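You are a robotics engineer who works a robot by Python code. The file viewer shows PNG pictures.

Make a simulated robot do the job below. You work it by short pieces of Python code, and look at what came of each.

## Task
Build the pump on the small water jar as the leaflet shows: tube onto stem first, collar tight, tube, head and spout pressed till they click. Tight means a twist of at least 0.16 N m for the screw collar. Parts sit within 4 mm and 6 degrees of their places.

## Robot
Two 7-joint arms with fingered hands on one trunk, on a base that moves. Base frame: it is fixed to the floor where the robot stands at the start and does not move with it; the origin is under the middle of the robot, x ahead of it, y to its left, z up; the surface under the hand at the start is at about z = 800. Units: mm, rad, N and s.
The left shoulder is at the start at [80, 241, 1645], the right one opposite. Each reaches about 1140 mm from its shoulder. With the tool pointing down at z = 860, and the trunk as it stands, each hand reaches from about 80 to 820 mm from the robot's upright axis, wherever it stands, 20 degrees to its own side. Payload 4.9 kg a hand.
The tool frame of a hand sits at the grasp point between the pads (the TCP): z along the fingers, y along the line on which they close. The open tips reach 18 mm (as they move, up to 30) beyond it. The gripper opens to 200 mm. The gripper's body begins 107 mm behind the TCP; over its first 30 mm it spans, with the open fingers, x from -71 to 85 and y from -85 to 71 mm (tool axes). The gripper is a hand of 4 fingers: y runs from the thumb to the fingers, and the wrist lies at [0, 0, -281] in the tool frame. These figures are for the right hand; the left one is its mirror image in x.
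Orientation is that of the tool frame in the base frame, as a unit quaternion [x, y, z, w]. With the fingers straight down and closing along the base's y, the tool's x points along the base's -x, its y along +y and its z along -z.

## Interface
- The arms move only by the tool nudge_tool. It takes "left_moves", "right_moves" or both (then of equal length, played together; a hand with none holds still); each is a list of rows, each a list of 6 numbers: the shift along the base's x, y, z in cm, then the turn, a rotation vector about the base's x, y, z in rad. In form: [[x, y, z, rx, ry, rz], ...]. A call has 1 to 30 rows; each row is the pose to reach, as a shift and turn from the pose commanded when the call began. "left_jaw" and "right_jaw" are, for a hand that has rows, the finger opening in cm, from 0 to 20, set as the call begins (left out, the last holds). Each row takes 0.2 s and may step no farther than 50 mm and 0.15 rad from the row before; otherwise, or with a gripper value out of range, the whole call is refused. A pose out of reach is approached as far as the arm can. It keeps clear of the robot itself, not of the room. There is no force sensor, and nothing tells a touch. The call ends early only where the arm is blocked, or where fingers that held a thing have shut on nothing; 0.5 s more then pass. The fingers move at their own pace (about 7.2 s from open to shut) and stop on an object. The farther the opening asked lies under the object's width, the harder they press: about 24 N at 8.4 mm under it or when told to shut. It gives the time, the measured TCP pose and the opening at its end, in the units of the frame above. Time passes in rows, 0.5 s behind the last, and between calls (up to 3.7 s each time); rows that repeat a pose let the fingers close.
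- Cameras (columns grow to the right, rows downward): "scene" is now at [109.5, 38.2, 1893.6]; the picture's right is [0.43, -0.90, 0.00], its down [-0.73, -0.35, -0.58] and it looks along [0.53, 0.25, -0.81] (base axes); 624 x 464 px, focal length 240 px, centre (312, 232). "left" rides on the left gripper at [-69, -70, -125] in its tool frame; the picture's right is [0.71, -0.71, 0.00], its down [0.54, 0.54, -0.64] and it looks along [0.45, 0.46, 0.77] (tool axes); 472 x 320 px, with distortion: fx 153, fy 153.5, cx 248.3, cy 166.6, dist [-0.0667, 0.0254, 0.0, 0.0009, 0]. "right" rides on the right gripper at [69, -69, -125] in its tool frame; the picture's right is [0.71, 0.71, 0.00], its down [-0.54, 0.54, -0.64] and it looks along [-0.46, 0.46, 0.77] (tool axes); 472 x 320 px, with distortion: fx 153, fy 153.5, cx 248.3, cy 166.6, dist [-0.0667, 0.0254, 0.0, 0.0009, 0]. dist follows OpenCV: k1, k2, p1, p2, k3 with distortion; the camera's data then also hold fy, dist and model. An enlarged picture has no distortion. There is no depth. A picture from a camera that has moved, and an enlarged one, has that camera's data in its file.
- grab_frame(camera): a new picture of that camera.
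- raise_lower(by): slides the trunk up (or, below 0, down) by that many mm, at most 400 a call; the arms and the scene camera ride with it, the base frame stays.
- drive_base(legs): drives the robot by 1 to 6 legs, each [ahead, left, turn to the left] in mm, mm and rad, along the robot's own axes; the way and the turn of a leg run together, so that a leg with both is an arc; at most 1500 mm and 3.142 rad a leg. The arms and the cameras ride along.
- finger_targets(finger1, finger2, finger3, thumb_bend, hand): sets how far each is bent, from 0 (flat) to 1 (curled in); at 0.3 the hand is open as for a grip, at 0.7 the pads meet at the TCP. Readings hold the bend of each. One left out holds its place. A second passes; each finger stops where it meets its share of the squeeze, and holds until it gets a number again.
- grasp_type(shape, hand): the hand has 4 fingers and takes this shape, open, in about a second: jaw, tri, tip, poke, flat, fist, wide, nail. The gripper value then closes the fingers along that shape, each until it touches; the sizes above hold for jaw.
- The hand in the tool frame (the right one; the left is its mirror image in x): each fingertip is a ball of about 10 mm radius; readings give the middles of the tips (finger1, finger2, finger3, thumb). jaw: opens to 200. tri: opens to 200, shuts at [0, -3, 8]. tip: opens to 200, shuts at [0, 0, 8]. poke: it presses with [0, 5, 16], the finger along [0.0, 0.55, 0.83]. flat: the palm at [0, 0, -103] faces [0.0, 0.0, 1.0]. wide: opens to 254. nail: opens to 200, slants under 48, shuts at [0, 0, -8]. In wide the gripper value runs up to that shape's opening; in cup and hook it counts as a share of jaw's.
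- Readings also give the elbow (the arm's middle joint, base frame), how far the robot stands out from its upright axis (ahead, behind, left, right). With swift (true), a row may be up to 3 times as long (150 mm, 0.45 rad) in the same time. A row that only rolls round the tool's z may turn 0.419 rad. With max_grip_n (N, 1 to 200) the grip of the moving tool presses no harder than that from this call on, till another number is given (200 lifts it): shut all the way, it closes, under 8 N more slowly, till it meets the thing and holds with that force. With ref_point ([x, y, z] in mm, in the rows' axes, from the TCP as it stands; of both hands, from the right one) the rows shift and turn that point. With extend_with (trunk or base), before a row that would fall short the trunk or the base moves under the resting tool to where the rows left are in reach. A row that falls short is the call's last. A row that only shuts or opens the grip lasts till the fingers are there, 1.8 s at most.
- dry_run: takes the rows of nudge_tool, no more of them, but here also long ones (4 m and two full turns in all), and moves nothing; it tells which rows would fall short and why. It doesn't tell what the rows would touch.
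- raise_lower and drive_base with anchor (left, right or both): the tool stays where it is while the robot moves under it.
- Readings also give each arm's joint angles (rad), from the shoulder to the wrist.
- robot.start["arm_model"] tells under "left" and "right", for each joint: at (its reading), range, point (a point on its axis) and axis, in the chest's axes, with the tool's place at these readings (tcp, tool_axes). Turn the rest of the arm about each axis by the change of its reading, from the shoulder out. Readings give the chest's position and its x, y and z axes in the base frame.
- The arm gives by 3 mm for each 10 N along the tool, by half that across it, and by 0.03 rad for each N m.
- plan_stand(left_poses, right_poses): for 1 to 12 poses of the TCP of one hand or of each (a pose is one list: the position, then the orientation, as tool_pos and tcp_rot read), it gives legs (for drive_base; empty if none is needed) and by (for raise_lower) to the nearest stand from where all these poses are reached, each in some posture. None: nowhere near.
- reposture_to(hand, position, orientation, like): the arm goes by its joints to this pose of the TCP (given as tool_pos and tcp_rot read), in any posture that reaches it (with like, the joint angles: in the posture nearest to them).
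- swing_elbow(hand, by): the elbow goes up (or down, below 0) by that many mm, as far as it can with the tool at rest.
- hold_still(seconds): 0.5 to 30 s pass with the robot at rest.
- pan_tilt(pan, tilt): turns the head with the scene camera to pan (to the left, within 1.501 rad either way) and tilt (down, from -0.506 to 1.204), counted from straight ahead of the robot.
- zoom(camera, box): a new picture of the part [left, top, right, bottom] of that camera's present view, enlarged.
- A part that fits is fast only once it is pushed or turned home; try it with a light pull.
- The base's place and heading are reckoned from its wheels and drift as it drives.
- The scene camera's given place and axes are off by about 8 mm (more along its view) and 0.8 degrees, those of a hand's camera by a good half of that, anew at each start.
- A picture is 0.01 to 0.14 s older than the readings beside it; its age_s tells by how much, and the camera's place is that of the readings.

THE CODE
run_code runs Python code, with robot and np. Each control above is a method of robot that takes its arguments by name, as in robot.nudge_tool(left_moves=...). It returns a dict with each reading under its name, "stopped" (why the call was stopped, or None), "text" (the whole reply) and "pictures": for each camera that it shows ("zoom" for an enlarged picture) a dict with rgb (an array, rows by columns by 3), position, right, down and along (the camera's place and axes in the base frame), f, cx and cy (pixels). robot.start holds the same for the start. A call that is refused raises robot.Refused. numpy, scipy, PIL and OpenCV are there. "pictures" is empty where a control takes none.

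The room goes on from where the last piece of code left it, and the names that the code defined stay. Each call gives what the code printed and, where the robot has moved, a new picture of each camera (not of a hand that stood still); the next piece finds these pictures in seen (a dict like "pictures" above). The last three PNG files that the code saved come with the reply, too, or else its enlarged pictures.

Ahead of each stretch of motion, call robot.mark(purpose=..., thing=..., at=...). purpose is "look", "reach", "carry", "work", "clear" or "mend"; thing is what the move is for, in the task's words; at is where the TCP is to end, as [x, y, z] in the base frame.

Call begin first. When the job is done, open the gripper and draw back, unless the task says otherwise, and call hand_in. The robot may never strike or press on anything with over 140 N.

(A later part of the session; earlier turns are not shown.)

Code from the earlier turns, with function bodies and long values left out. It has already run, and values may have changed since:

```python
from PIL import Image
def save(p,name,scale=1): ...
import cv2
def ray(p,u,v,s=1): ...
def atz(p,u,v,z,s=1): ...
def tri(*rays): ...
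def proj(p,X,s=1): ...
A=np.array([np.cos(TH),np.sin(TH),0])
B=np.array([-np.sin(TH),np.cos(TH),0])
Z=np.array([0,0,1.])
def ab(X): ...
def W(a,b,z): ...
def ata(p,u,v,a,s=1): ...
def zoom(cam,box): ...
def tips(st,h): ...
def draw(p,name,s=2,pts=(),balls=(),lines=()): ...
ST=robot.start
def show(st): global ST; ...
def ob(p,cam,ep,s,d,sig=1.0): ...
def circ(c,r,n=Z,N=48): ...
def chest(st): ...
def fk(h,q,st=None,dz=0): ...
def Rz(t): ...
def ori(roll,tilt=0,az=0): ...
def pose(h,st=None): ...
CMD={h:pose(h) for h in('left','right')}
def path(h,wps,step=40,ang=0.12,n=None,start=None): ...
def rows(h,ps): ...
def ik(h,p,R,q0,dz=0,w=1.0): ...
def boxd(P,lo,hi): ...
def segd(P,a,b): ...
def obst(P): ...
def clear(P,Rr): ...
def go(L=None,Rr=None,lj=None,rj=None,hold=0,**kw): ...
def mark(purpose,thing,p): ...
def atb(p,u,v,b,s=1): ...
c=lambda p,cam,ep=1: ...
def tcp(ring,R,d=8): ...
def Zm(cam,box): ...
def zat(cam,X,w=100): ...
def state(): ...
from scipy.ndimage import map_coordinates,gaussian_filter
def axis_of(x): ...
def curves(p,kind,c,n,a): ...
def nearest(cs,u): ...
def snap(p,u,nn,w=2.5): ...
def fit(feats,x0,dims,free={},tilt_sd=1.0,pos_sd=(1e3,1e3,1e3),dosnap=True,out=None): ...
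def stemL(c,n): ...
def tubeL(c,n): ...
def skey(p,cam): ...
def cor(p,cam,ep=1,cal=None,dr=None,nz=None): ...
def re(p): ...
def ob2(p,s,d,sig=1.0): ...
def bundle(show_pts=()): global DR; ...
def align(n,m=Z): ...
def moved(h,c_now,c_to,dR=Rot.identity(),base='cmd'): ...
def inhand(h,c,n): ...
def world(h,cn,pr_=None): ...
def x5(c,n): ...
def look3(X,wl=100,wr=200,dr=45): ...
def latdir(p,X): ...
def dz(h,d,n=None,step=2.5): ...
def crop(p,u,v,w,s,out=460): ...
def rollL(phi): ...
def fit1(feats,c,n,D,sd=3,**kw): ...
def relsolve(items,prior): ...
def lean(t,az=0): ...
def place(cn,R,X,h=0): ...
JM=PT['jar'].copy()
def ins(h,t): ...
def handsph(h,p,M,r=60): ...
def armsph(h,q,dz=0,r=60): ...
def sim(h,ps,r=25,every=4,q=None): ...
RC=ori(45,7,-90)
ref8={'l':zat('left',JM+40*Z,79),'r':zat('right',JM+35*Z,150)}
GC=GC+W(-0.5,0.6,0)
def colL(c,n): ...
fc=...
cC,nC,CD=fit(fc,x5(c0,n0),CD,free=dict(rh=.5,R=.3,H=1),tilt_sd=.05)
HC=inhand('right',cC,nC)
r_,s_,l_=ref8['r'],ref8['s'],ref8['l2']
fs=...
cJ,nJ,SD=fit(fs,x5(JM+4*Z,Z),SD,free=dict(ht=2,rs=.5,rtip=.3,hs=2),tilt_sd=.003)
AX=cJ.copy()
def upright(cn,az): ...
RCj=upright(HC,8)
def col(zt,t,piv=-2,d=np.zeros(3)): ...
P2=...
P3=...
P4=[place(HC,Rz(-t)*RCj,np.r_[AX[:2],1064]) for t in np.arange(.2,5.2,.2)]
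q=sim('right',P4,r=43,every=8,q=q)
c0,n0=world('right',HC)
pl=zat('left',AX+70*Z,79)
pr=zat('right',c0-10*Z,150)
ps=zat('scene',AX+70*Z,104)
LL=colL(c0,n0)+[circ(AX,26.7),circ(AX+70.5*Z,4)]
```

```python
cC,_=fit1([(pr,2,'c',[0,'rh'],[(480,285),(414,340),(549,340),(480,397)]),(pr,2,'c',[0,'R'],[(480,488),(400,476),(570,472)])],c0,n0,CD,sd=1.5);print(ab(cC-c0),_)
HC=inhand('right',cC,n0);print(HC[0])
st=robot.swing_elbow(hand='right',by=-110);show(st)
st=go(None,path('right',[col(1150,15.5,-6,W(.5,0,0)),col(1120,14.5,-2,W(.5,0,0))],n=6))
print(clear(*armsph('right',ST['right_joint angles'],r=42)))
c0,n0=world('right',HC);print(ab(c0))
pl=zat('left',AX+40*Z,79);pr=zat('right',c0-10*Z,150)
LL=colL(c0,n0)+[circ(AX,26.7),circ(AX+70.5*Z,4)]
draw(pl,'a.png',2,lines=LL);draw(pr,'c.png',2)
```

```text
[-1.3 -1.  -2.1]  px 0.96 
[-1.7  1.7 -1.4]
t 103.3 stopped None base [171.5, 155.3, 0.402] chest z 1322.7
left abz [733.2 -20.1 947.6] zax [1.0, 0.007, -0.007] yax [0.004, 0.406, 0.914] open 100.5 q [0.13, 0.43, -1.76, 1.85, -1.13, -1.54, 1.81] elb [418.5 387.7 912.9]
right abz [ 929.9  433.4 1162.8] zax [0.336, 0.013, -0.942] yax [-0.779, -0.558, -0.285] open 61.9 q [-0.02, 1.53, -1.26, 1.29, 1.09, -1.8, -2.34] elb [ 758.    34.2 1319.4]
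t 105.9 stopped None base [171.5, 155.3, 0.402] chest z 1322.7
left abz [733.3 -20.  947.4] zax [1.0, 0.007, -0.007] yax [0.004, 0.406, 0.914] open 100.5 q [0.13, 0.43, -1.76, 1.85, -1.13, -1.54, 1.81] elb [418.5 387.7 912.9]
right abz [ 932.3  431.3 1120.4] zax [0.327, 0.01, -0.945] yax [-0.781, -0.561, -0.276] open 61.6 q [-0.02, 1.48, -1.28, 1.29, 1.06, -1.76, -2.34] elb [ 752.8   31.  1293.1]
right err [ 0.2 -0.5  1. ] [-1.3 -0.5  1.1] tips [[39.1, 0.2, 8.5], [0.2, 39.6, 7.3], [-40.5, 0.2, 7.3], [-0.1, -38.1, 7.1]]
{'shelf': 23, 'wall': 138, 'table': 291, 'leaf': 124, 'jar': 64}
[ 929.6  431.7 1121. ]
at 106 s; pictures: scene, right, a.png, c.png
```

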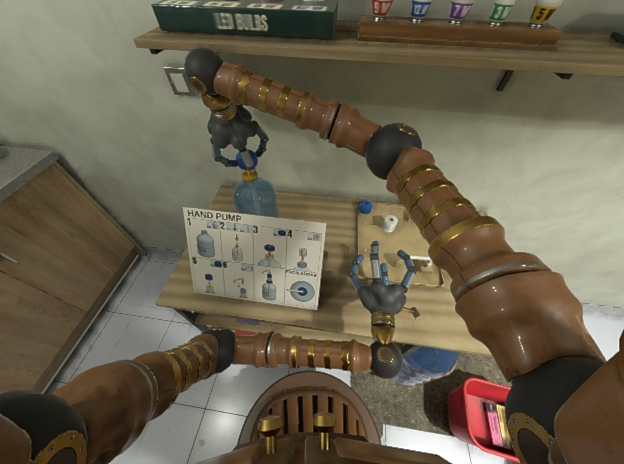

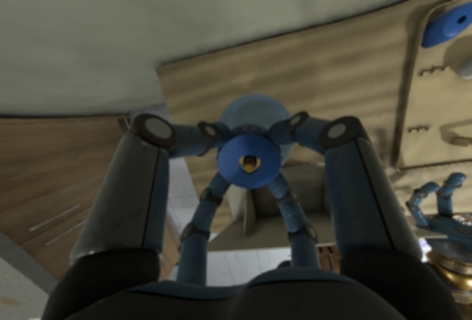

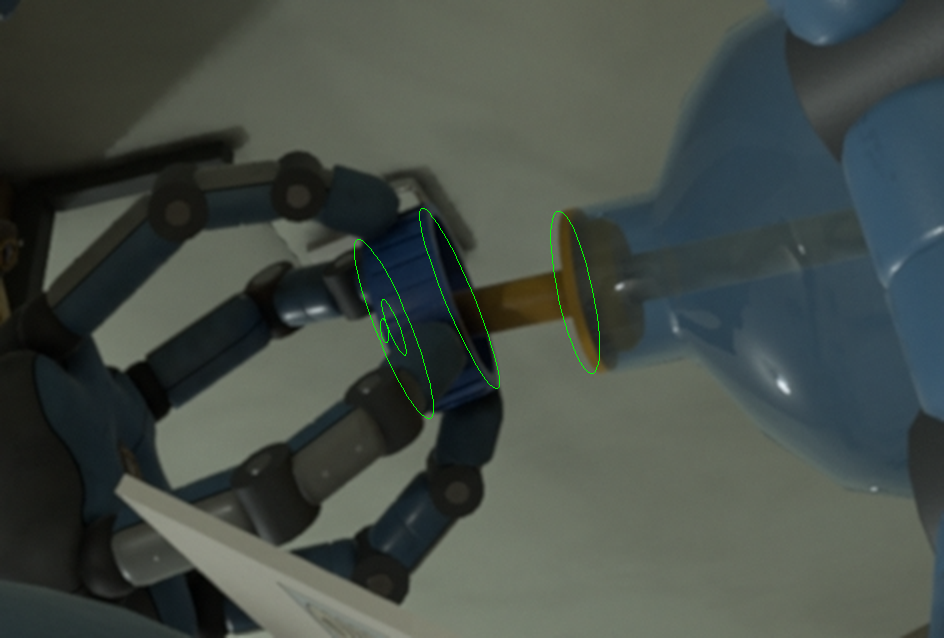

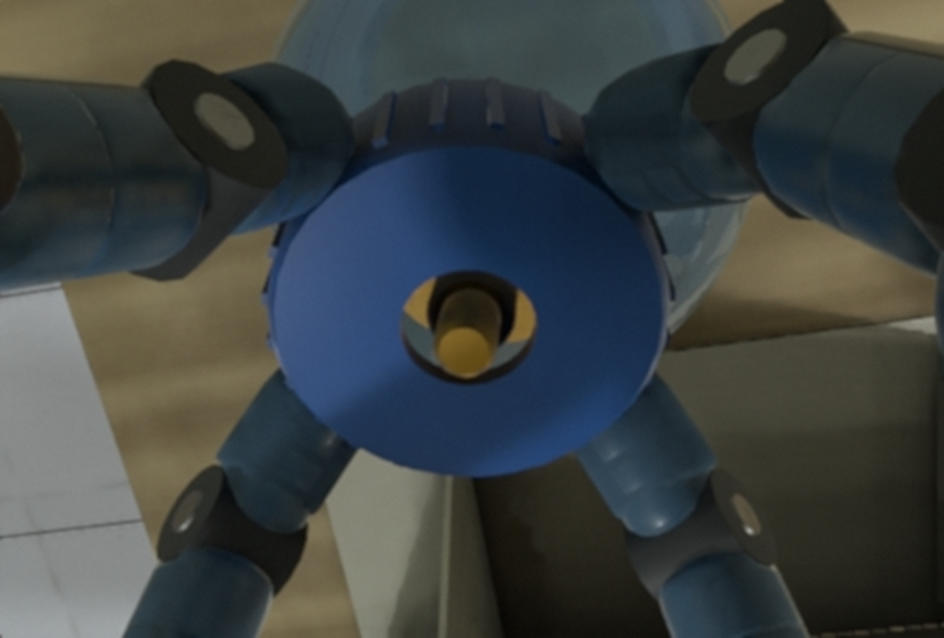

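```python
d=W(.3,.3,0)
P3=[col(z,t,pv,d) for z,t,pv in((1112,13.7,-2),(1104,12.5,-3),(1097,10.8,-6),(1091,9,-10),(1086,7.3,-16),(1082,6,-20),(1078,4.8,-21),(1074,3,-21))]
sim('right',P3,r=42,every=30)
st=go(None,P3)
print(clear(*armsph('right',ST['right_joint angles'],r=42)))
c0,n0=world('right',HC);print(ab(c0))
pl=zat('left',AX+20*Z,79);pr=zat('right',c0,150)
draw(pl,'a.png',2.5);draw(pr,'c.png',2)
```

```text
7 [-0.07, 1.43, -1.25, 1.08, 1.16, -1.74, -2.46] shelf 8
min {'shelf': 7, 'wall': 103, 'table': 248, 'leaf': 116, 'jar': 21, 'other': 183, 'ik': 0}
t 107.9 stopped None base [171.5, 155.3, 0.402] chest z 1322.8
left abz [733.1 -20.2 947.4] zax [1.0, 0.008, -0.005] yax [0.001, 0.405, 0.914] open 100.5 q [0.13, 0.43, -1.76, 1.85, -1.13, -1.54, 1.81] elb [418.5 387.7 912.9]
right abz [ 930.7  432.3 1076.2] zax [0.134, 0.011, -0.991] yax [-0.82, -0.561, -0.118] open 61.6 q [-0.05, 1.43, -1.24, 1.12, 1.16, -1.76, -2.45] elb [ 749.8   45.9 1274.8]
right err [-0.3  0.2  3.3] [-0.2 -3.3  1.5] tips [[39.4, -0.8, 8.1], [0.2, 39.6, 7.3], [-40.5, 0.2, 7.3], [0.0, -39.4, 9.2]]
{'shelf': 3, 'wall': 109, 'table': 254, 'leaf': 113, 'jar': 30}
[ 928.2  432.8 1077.3]
at 108 s; pictures: scene, right, a.png, c.png
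```

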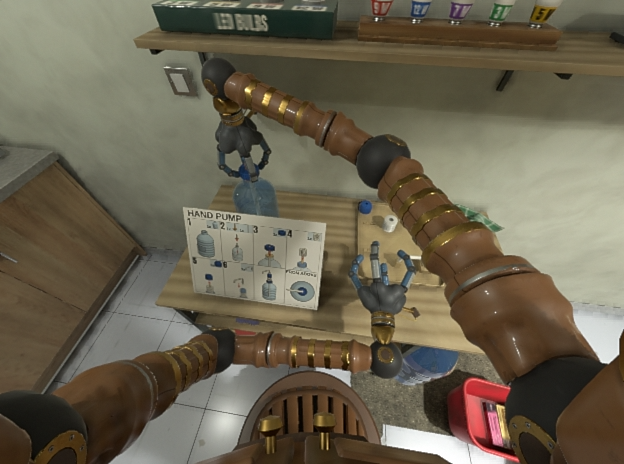

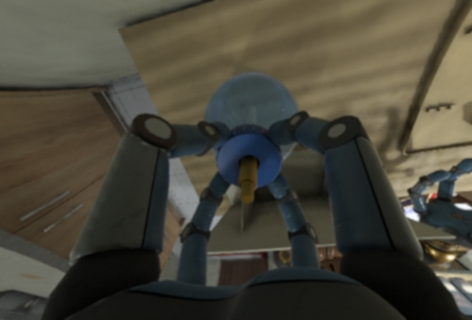

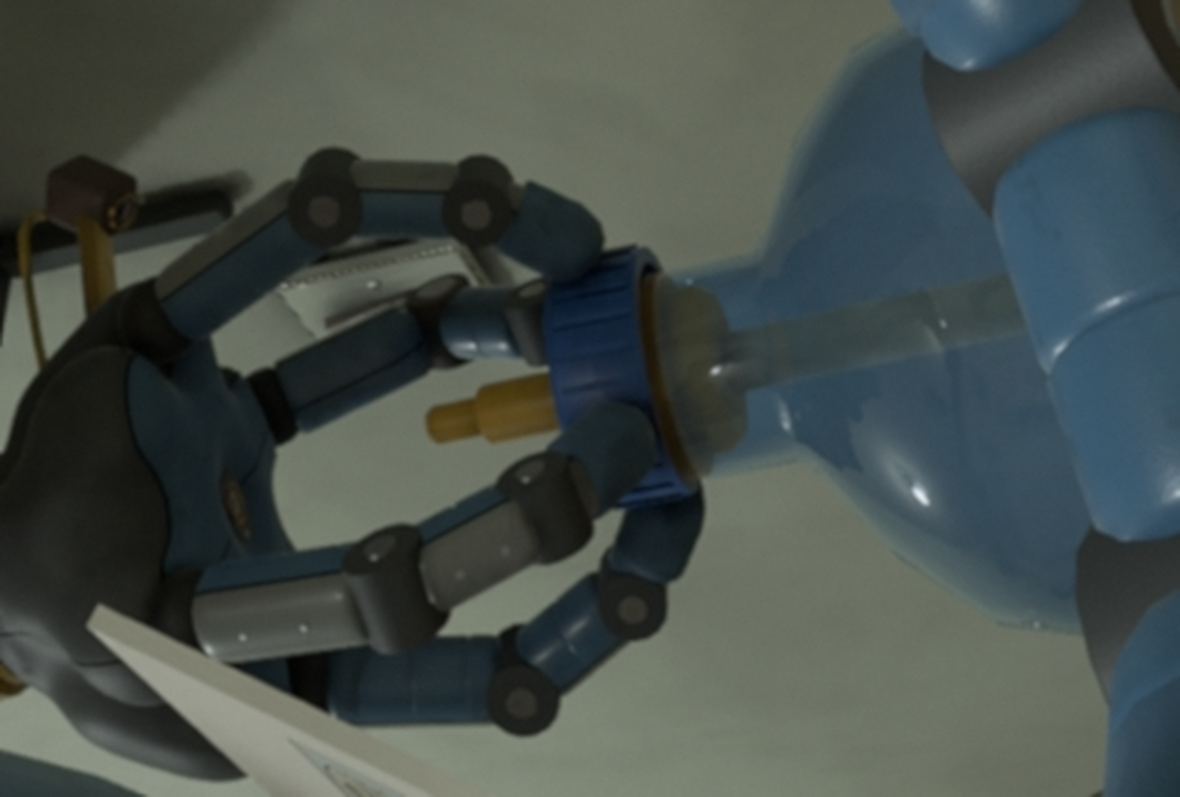

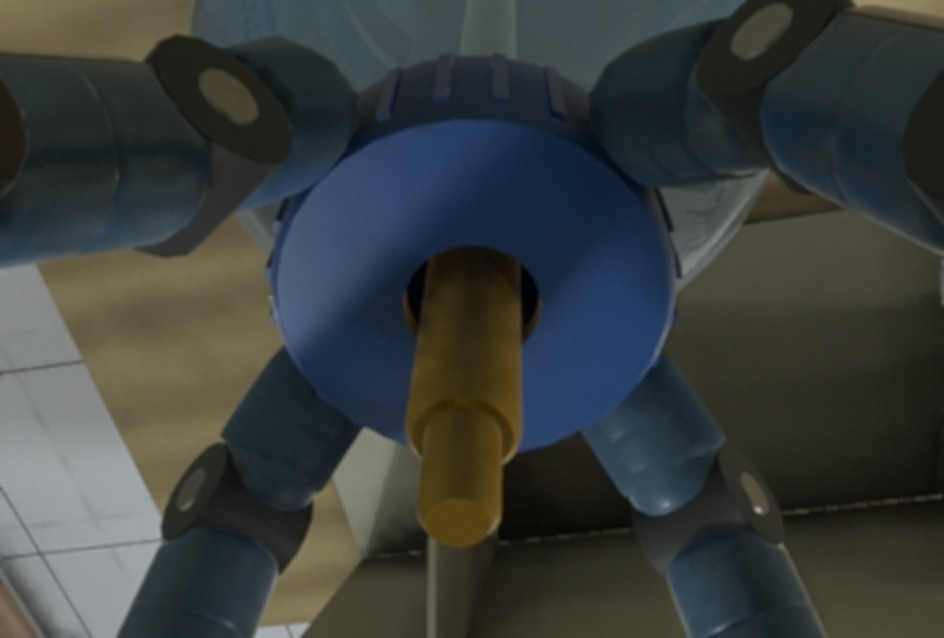

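```python
P3=[col(z,t,pv,d) for z,t,pv in((1074,1.8,-22),(1073,.7,-22),(1072,0,-22),(1070,0,-22))]
st=go(None,P3)
c0,n0=world('right',HC);print(ab(c0),ab(n0)*57.3)
pl=zat('left',AX+20*Z,79);pr=zat('right',c0,150)
draw(pl,'a.png',2.5);draw(pr,'c.png',2)
```

```text
t 109.0 stopped None base [171.5, 155.3, 0.402] chest z 1322.7
left abz [733.5 -19.9 947.3] zax [1.0, 0.007, -0.007] yax [0.004, 0.406, 0.914] open 100.5 q [0.13, 0.43, -1.76, 1.85, -1.13, -1.54, 1.81] elb [418.5 387.7 912.9]
right abz [ 931.6  433.2 1073.2] zax [0.079, 0.007, -0.997] yax [-0.823, -0.564, -0.07] open 61.8 q [-0.08, 1.43, -1.22, 1.05, 1.19, -1.77, -2.49] elb [ 746.1   56.  1275. ]
right err [-0.5  1.1  4.4] [-4.1 -0.1  5. ] tips [[38.3, -0.6, 7.0], [-1.1, 40.0, 6.8], [-40.4, -0.6, 6.2], [-0.4, -38.2, 8.4]]
[ 929.2  433.7 1074.4] [-0.   0.2 57.3]
at 109 s; pictures: scene, right, a.png, c.png
```

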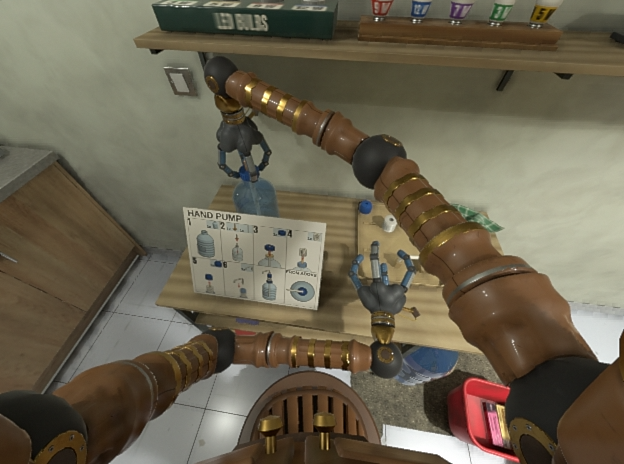

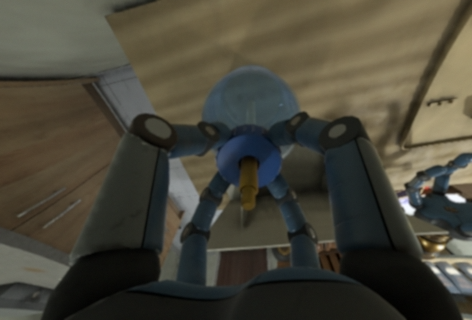

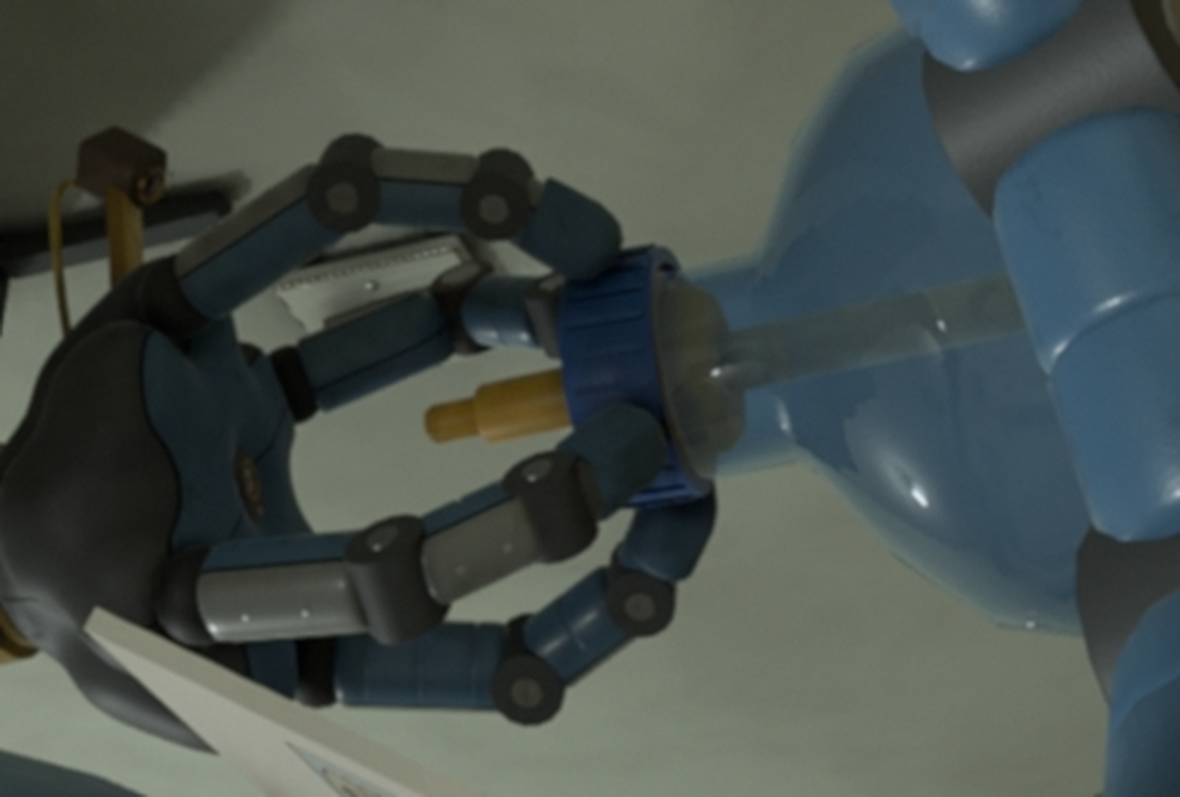

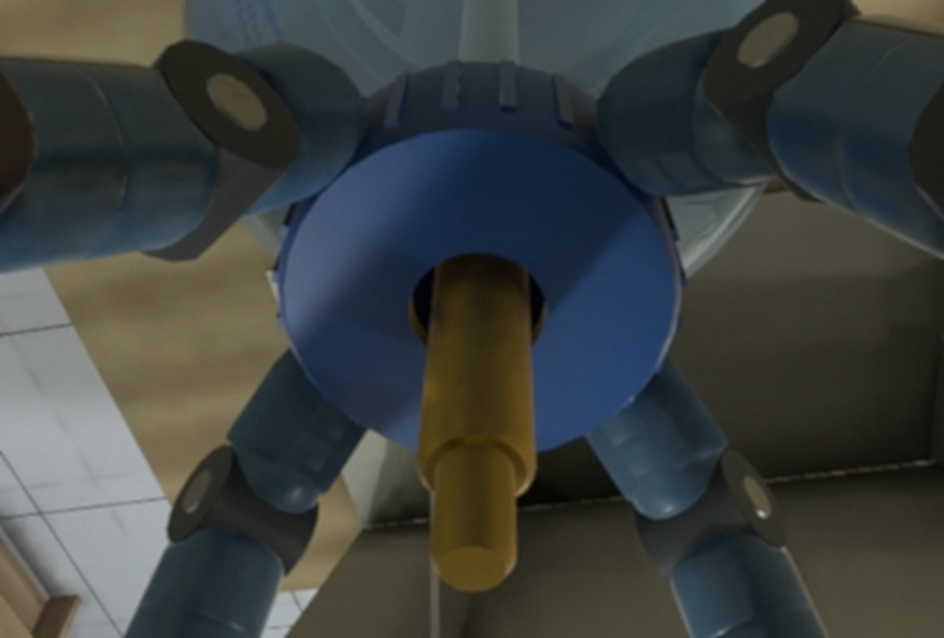

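```python
LAB=W(940,500,880)
lab0=zat('scene',W(929,432,1000),104)
def turnpose(t,z): return place(HC,Rz(-t)*RCj,np.r_[AX[:2],z]+W(-.3,0,0))
mark('work','collar',turnpose(0,1058)[0])
st=go(None,[turnpose(t,1070-t) for t in np.arange(.13,1.05,.13)]);TN=1.04
c0,n0=world('right',HC);print(ab(c0),ab(n0)*57.3,clear(*armsph('right',ST['right_joint angles'],r=42)))
pl=zat('left',AX+20*Z,79);lab1=zat('scene',W(929,432,1000),104)
def side(ps_,name,s=1.3):
    ims=[Image.fromarray(p['rgb']) for p in ps_];o=Image.new('RGB',(sum(i.width for i in ims),max(i.height for i in ims)));x=0
    for i in ims: o.paste(i,(x,0));x+=i.width
    o.resize((int(o.width*s),int(o.height*s)),Image.LANCZOS).save(name)
draw(pl,'a.png',2.5);side([lab0,lab1],'b.png')
```

```text
t 111.1 stopped None base [171.5, 155.3, 0.402] chest z 1323.6
left abz [733.5 -19.8 947.6] zax [1.0, 0.007, -0.007] yax [0.004, 0.406, 0.914] open 100.5 q [0.13, 0.43, -1.76, 1.85, -1.13, -1.54, 1.81] elb [416.9 390.1 913.4]
right abz [ 930.1  430.5 1068.5] zax [0.049, -0.063, -0.997] yax [-0.899, 0.433, -0.071] open 61.9 q [-0.14, 1.41, -1.16, 0.96, 1.12, -1.84, -1.49] elb [ 735.1   81.9 1270.6]
right err [0.2 0.6 0.8] [ 0.1  0.5 -4. ] tips [[38.3, -0.6, 7.0], [-1.3, 41.6, 6.8], [-39.8, -0.2, 7.4], [-0.5, -37.6, 7.1]]
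[ 929.2  432.9 1069.7] [ 0.  -0.  57.3] {'shelf': 7, 'wall': 143, 'table': 249, 'leaf': 109, 'jar': 24}
at 111 s; pictures: scene, right, a.png, b.png
```

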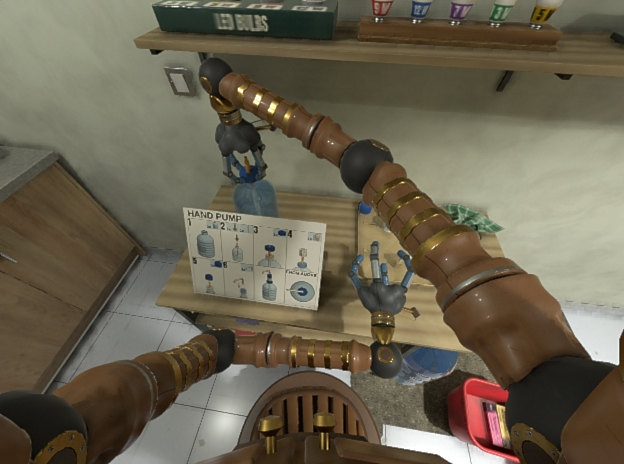

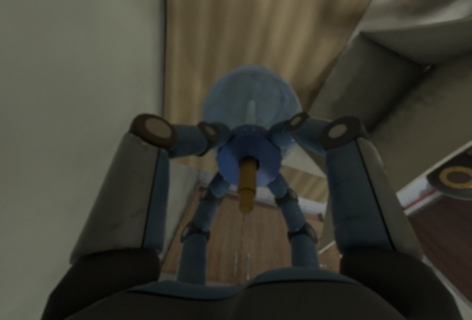

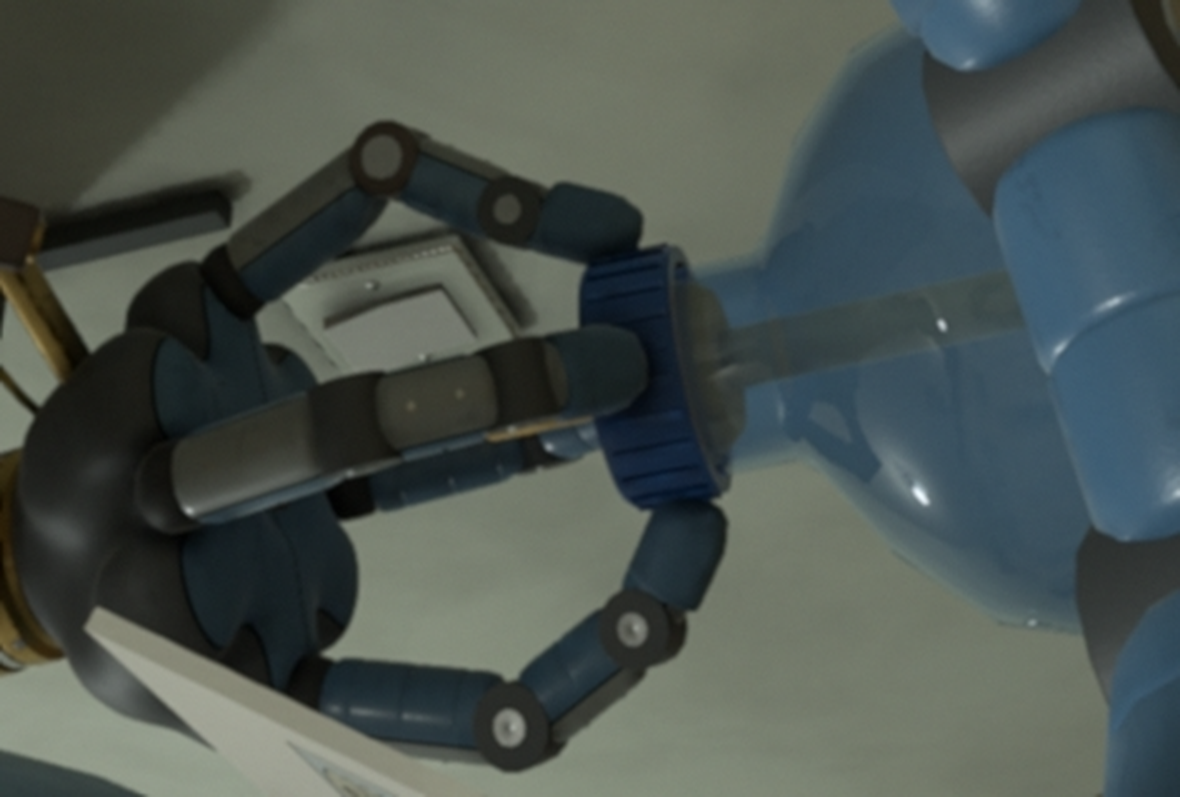

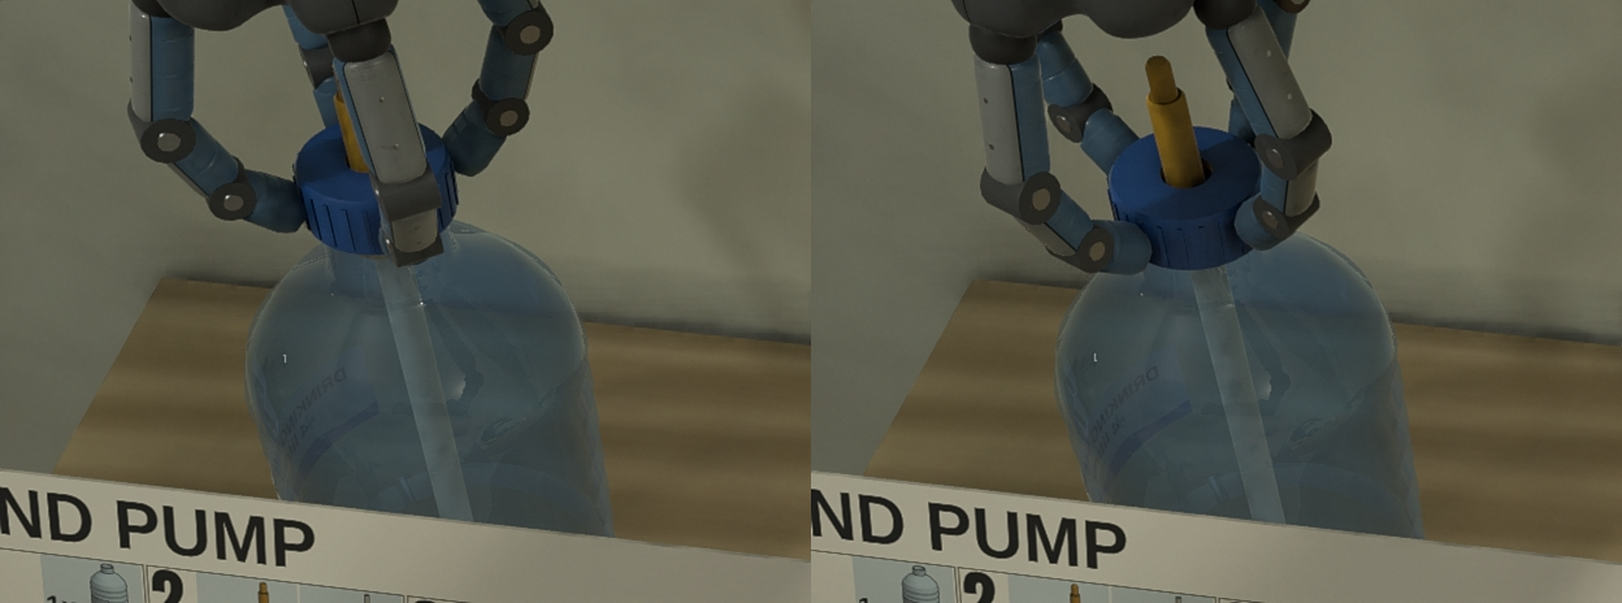

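```python
def turn(dt,z1,step=.13):
    global TN,ZC
    n=int(np.ceil(dt/step));st=go(None,[turnpose(TN+dt*k/n,ZC+(z1-ZC)*k/n) for k in range(1,n+1)]);TN+=dt;ZC=z1
    c0,n0=world('right',HC);print('TN',round(TN,2),'collar',ab(c0),ab(n0)*57.3,'shelf',clear(*armsph('right',ST['right_joint angles'],r=42))['shelf'])
def show(st):
    global ST; ST=st
    print('t',st['time_s'],'stopped',st['stopped'],'| right',ab(st['right_tool_pos']),'open',st['right_opening'],'q',np.round(st['right_joint angles'],2).tolist(),'elb',ab(st['right_elbow']),'| left',ab(st['left_tool_pos']))
ZC=1069
turn(0.9,1060)
pl=zat('left',AX+20*Z,79);lab1=zat('scene',W(929,432,1000),104)
draw(pl,'a.png',2);side([lab0,lab1],'b.png')
```

```text
t 113.0 stopped None | right [ 927.5  429.7 1063.6] open 62.0 q [-0.2, 1.38, -1.03, 0.84, 1.04, -1.91, -0.68] elb [ 721.7  102.1 1263.1] | left [733.2 -20.3 947.3]
right err [-0.3 -0.4  4.8] [-4.5  6.6 -3.8] tips [[38.3, -0.6, 7.0], [0.6, 40.1, 6.8], [-39.8, -0.2, 7.4], [-0.5, -37.6, 7.1]]
TN 1.94 collar [ 928.8  431.8 1064.8] [ 0.4  0.3 57.3] shelf 13
at 113 s; pictures: scene, right, a.png, b.png
```

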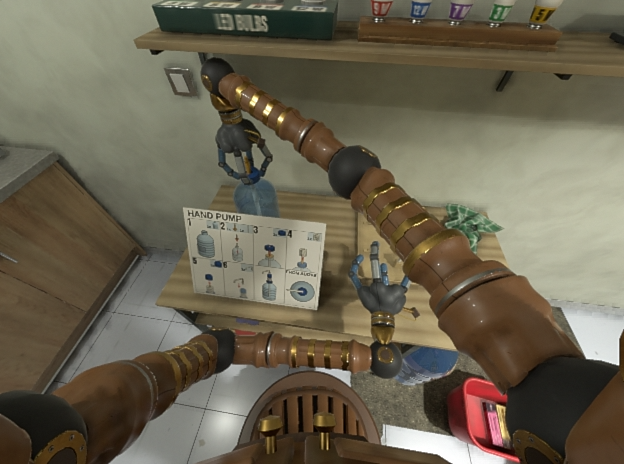

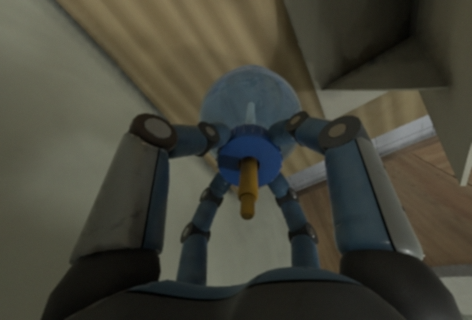

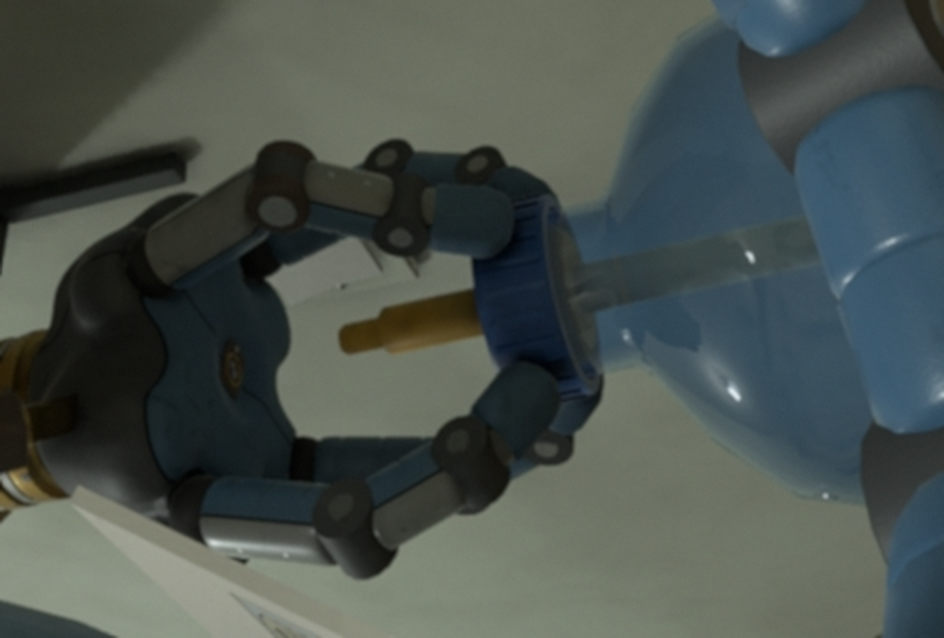

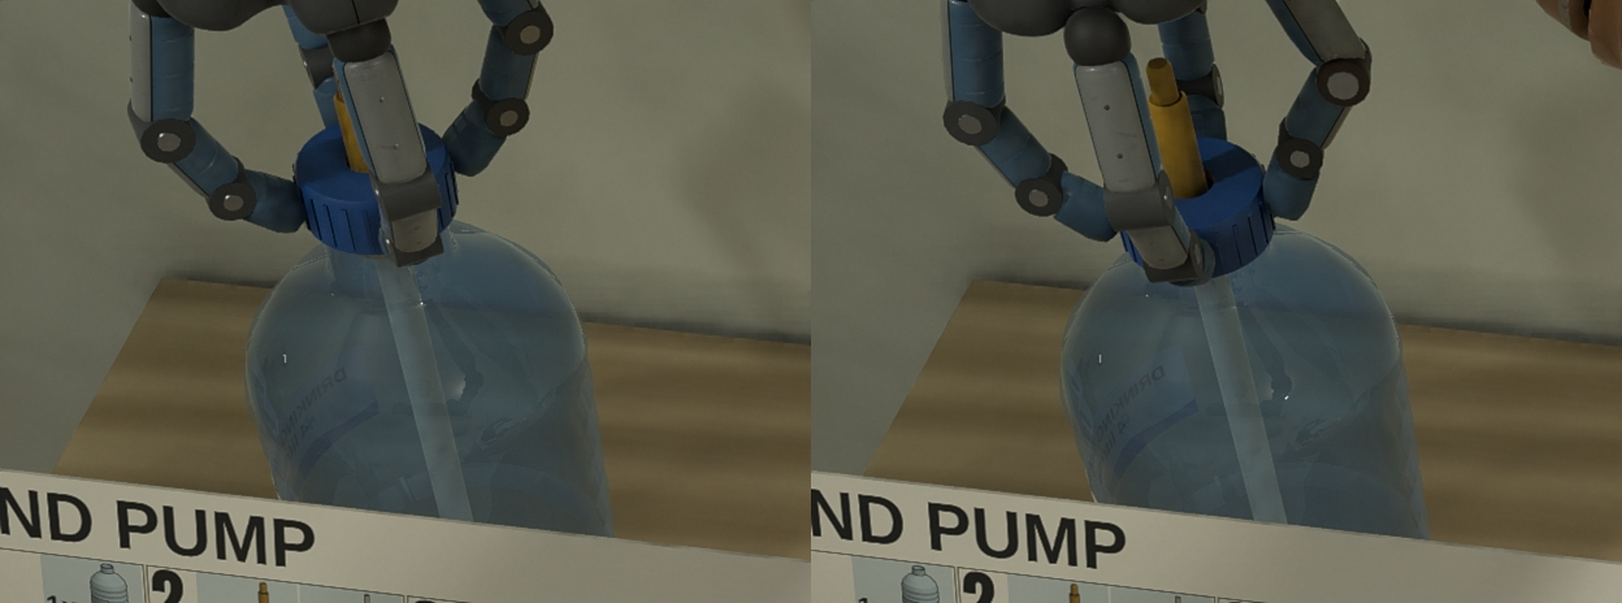

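```python
PH=np.radians(np.arange(-10,120,.5));ZZ=np.arange(840,912,.7)
def unwrap(p,c=None):
    c=AX if c is None else c
    X=np.r_[c[:2],0]+79*(np.cos(PH)[None,:,None]*A+np.sin(PH)[None,:,None]*B)+ZZ[::-1,None,None]*Z
    uv=proj(p,X)-.5;return np.stack([map_coordinates(p['rgb'][...,k].astype(float),[uv[...,1],uv[...,0]],order=1) for k in range(3)],-1)
def feat(U): g=U[...,1]-0.6*U[...,2];return (gaussian_filter(g,1)-gaussian_filter(g,5)).astype(np.float32)
U0=unwrap(lab0);i0,i1=110,190
def jarturn(p):
    m=cv2.matchTemplate(feat(unwrap(p)),feat(U0)[8:-8,i0:i1],cv2.TM_CCOEFF_NORMED);j=np.unravel_index(m.argmax(),m.shape);return (i0-j[1])*.5,round(float(m.max()),2)
print(jarturn(lab1));Us=[U0,unwrap(lab1)];j0=jarturn(lab1)[0]
for k in range(3):
    turn(0.45,ZC-0.5);lab1=zat('scene',W(929,432,1000),104);jt=jarturn(lab1);print('jar',jt);Us.append(unwrap(lab1))
    if jt[0]-j0>5 or jt[1]<.4: break
U=np.concatenate(Us,0);Image.fromarray(np.clip((U-U.mean())*5+128,0,255).astype(np.uint8)).resize((U.shape[1]*3,U.shape[0]*2)).save('c.png')
pl=zat('left',AX+20*Z,79);draw(pl,'a.png',2);side([lab0,lab1],'b.png')
```

```text
(np.float64(3.0), 0.75)
t 114.2 stopped None | right [ 926.9  431.  1062.4] open 62.2 q [-0.21, 1.38, -0.99, 0.82, 1.03, -1.92, -0.25] elb [ 720.6  106.7 1260.1] | left [733.1 -20.1 947.5]
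right err [-0.   0.1  4.1] [-3.7  4.8 -1.1] tips [[38.3, -0.6, 7.0], [-0.6, 39.9, 6.3], [-39.8, -0.2, 7.4], [-0.5, -37.6, 7.1]]
TN 2.39 collar [ 929.   432.4 1063.6] [ 0.3  0.2 57.3] shelf 12
jar (np.float64(2.5), 0.76)
t 115.5 stopped None | right [ 927.7  431.1 1063. ] open 62.2 q [-0.22, 1.35, -0.91, 0.81, 0.99, -1.93, 0.18] elb [ 719.   104.4 1250.5] | left [733.1 -20.1 947.4]
right err [ 1.2 -0.9  5.2] [ 3.4  8.3 -0.2] tips [[38.3, -0.6, 7.0], [-0.6, 39.9, 6.3], [-39.8, -0.2, 7.4], [-0.5, -37.6, 7.1]]
TN 2.84 collar [ 930.2  431.4 1064.2] [ 0.5 -0.2 57.3] shelf 12
jar (np.float64(2.5), 0.77)
t 116.7 stopped None | right [ 926.6  434.4 1063.2] open 62.2 q [-0.21, 1.32, -0.86, 0.86, 0.96, -1.93, 0.63] elb [ 719.6   99.5 1241.4] | left [733.2 -20.3 947.4]
right err [-0.1  1.3  5.9] [ 1.6  4.3 -2.4] tips [[38.3, -0.6, 7.0], [-0.6, 39.9, 6.3], [-39.8, -0.2, 7.4], [-0.5, -37.6, 7.1]]
TN 3.29 collar [ 928.9  433.5 1064.4] [ 0.2 -0.1 57.3] shelf 14
jar (np.float64(2.0), 0.72)
at 117 s; pictures: scene, right, c.png, a.png, b.png
```

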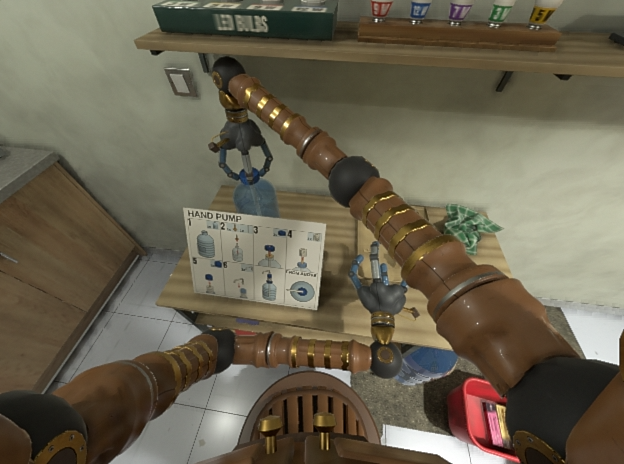

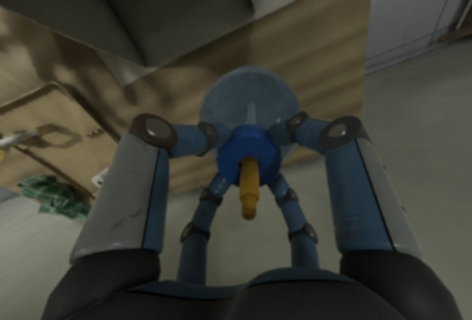

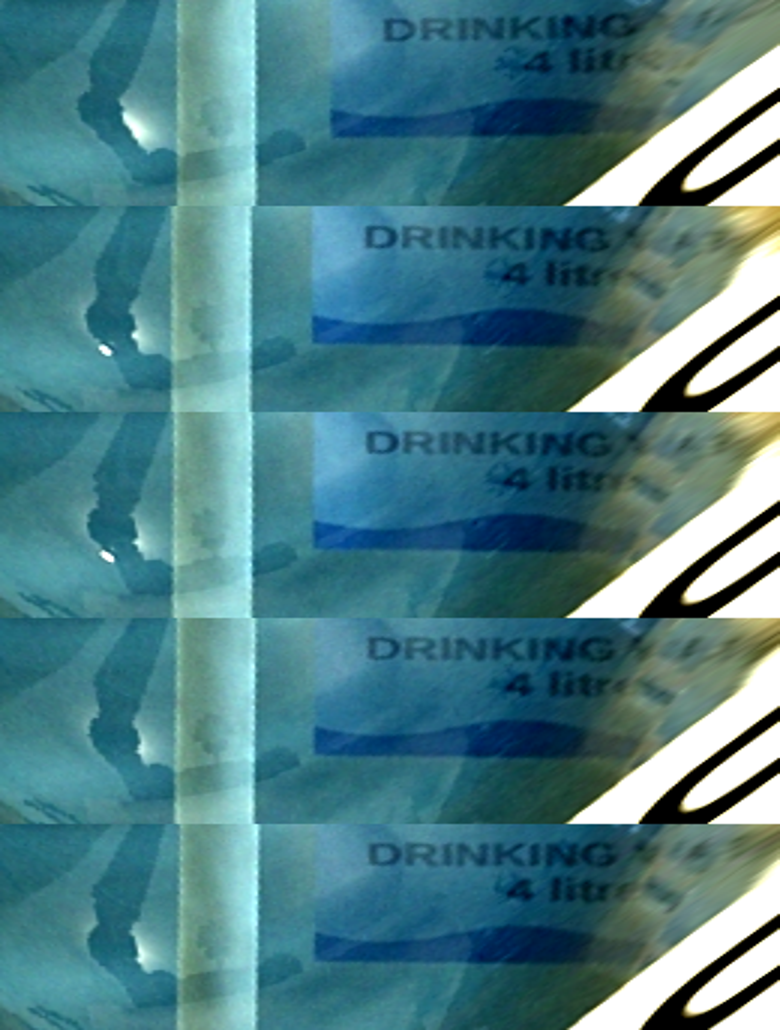

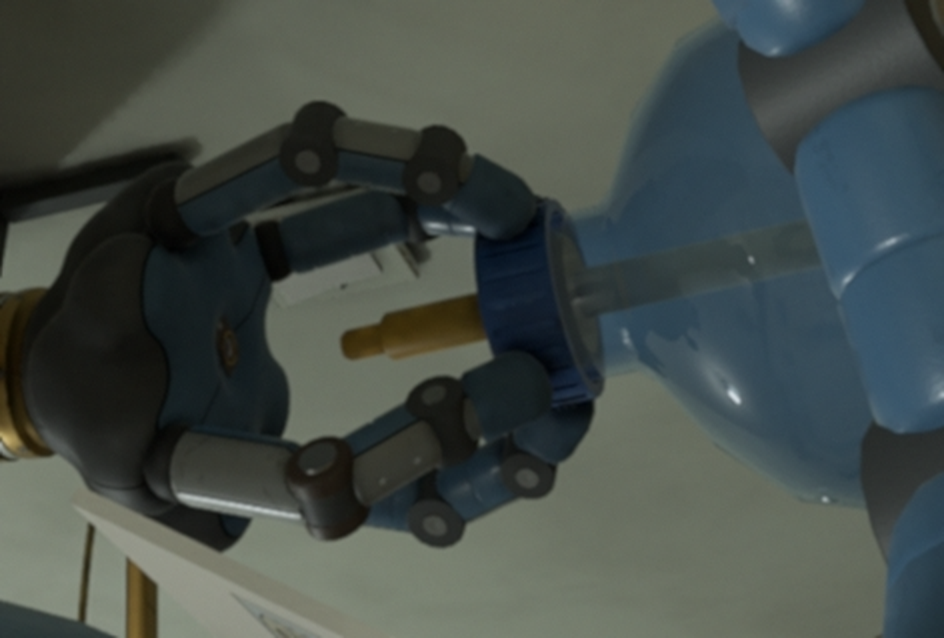

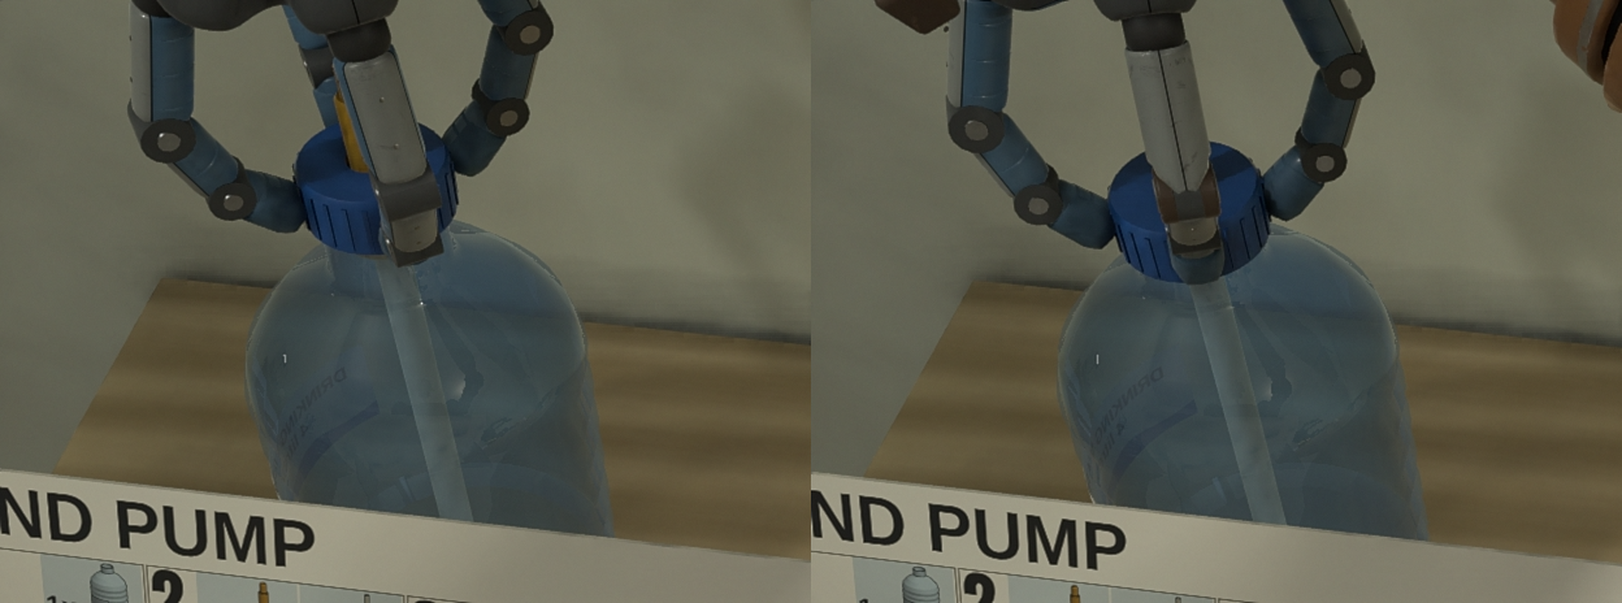

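```python
def go(L=None,Rr=None,lj=None,rj=None,hold=0,**kw):
    n=max(len(L or []),len(Rr or []))+hold; args=dict(kw)
    for h,ps,j in(('left',L,lj),('right',Rr,rj)):
        if ps:
            ps=list(ps)+[ps[-1]]*(n-len(ps)); args[h+'_moves']=rows(h,ps)
            if j is not None: args[h+'_jaw']=j/10
    st=robot.nudge_tool(**args)
    for h,ps in(('left',L),('right',Rr)):
        if ps: CMD[h]=ps[-1] if st['stopped'] is None else pose(h,st)
    show(st)
    for h,ps in(('left',L),('right',Rr)):
        if ps: print('  ',h,'err',ab(pose(h)[0]-ps[-1][0]),ab((pose(h)[1]*ps[-1][1].inv()).as_rotvec())*1e3)
    if st['stopped']: print(st['text'][:400])
    return st
pA=zat('right',world('right',HC)[0]+15*Z,110)
for k in range(4):
    turn(0.52,ZC-0.2);lab1=zat('scene',W(929,432,1000),104);jt=jarturn(lab1);print('jar',jt)
    if jt[0]-j0>5 or jt[1]<.4 or ST['right_joint angles'][6]>2.42: break
pB=zat('right',world('right',HC)[0]+15*Z,110)
pl=zat('left',AX+20*Z,79);draw(pl,'a.png',2);side([lab0,lab1],'b.png');side([pA,pB],'c.png',1.6)
```

```text
t 117.8 stopped None | right [ 929.   433.3 1063.3] open 62.3 q [-0.19, 1.28, -0.8, 0.92, 0.92, -1.93, 1.16] elb [ 721.    90.7 1222.7] | left [733.3 -20.4 947.5]
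   right err [ 1.6 -0.9  6.2] [ 8.3  5.7 -7. ]
TN 3.81 collar [ 930.6  431.4 1064.5] [ 0.3 -0.5 57.3] shelf 14
jar (np.float64(3.0), 0.74)
t 118.9 stopped None | right [ 929.6  434.6 1063.4] open 62.3 q [-0.2, 1.23, -0.71, 0.98, 0.82, -1.94, 1.67] elb [ 718.2   90.5 1205.3] | left [733.1 -20.2 947.6]
   right err [ 1.  -0.2  6.5] [ 7.1  0.3 -6.3]
TN 4.33 collar [ 930.   432.1 1064.6] [ 0.  -0.4 57.3] shelf 14
jar (np.float64(3.0), 0.72)
t 120.1 stopped None | right [ 929.6  435.  1062.4] open 62.1 q [-0.22, 1.19, -0.65, 1.04, 0.73, -1.96, 2.17] elb [ 709.    90.8 1190.7] | left [732.9 -20.  947.7]
   right err [-0.2  0.3  5.7] [ 7.1 -2.9 -2.5]
TN 4.85 collar [ 928.8  432.6 1063.6] [-0.2 -0.4 57.3] shelf 14
jar (np.float64(0.0), 0.65)
t 121.2 stopped None | right [ 931.6  433.9 1061.9] open 62.1 q [-0.24, 1.15, -0.6, 1.09, 0.62, -1.98, 2.68] elb [ 703.3   96.1 1173.9] | left [733.1 -19.9 947.6]
   right err [ 0.6 -0.1  5.4] [  6.6 -10.6  -4.7]
TN 5.37 collar [ 929.7  432.2 1063.1] [-0.6 -0.4 57.3] shelf 15
jar (np.float64(-1.5), 0.67)
at 121 s; pictures: scene, right, a.png, b.png, c.png
```

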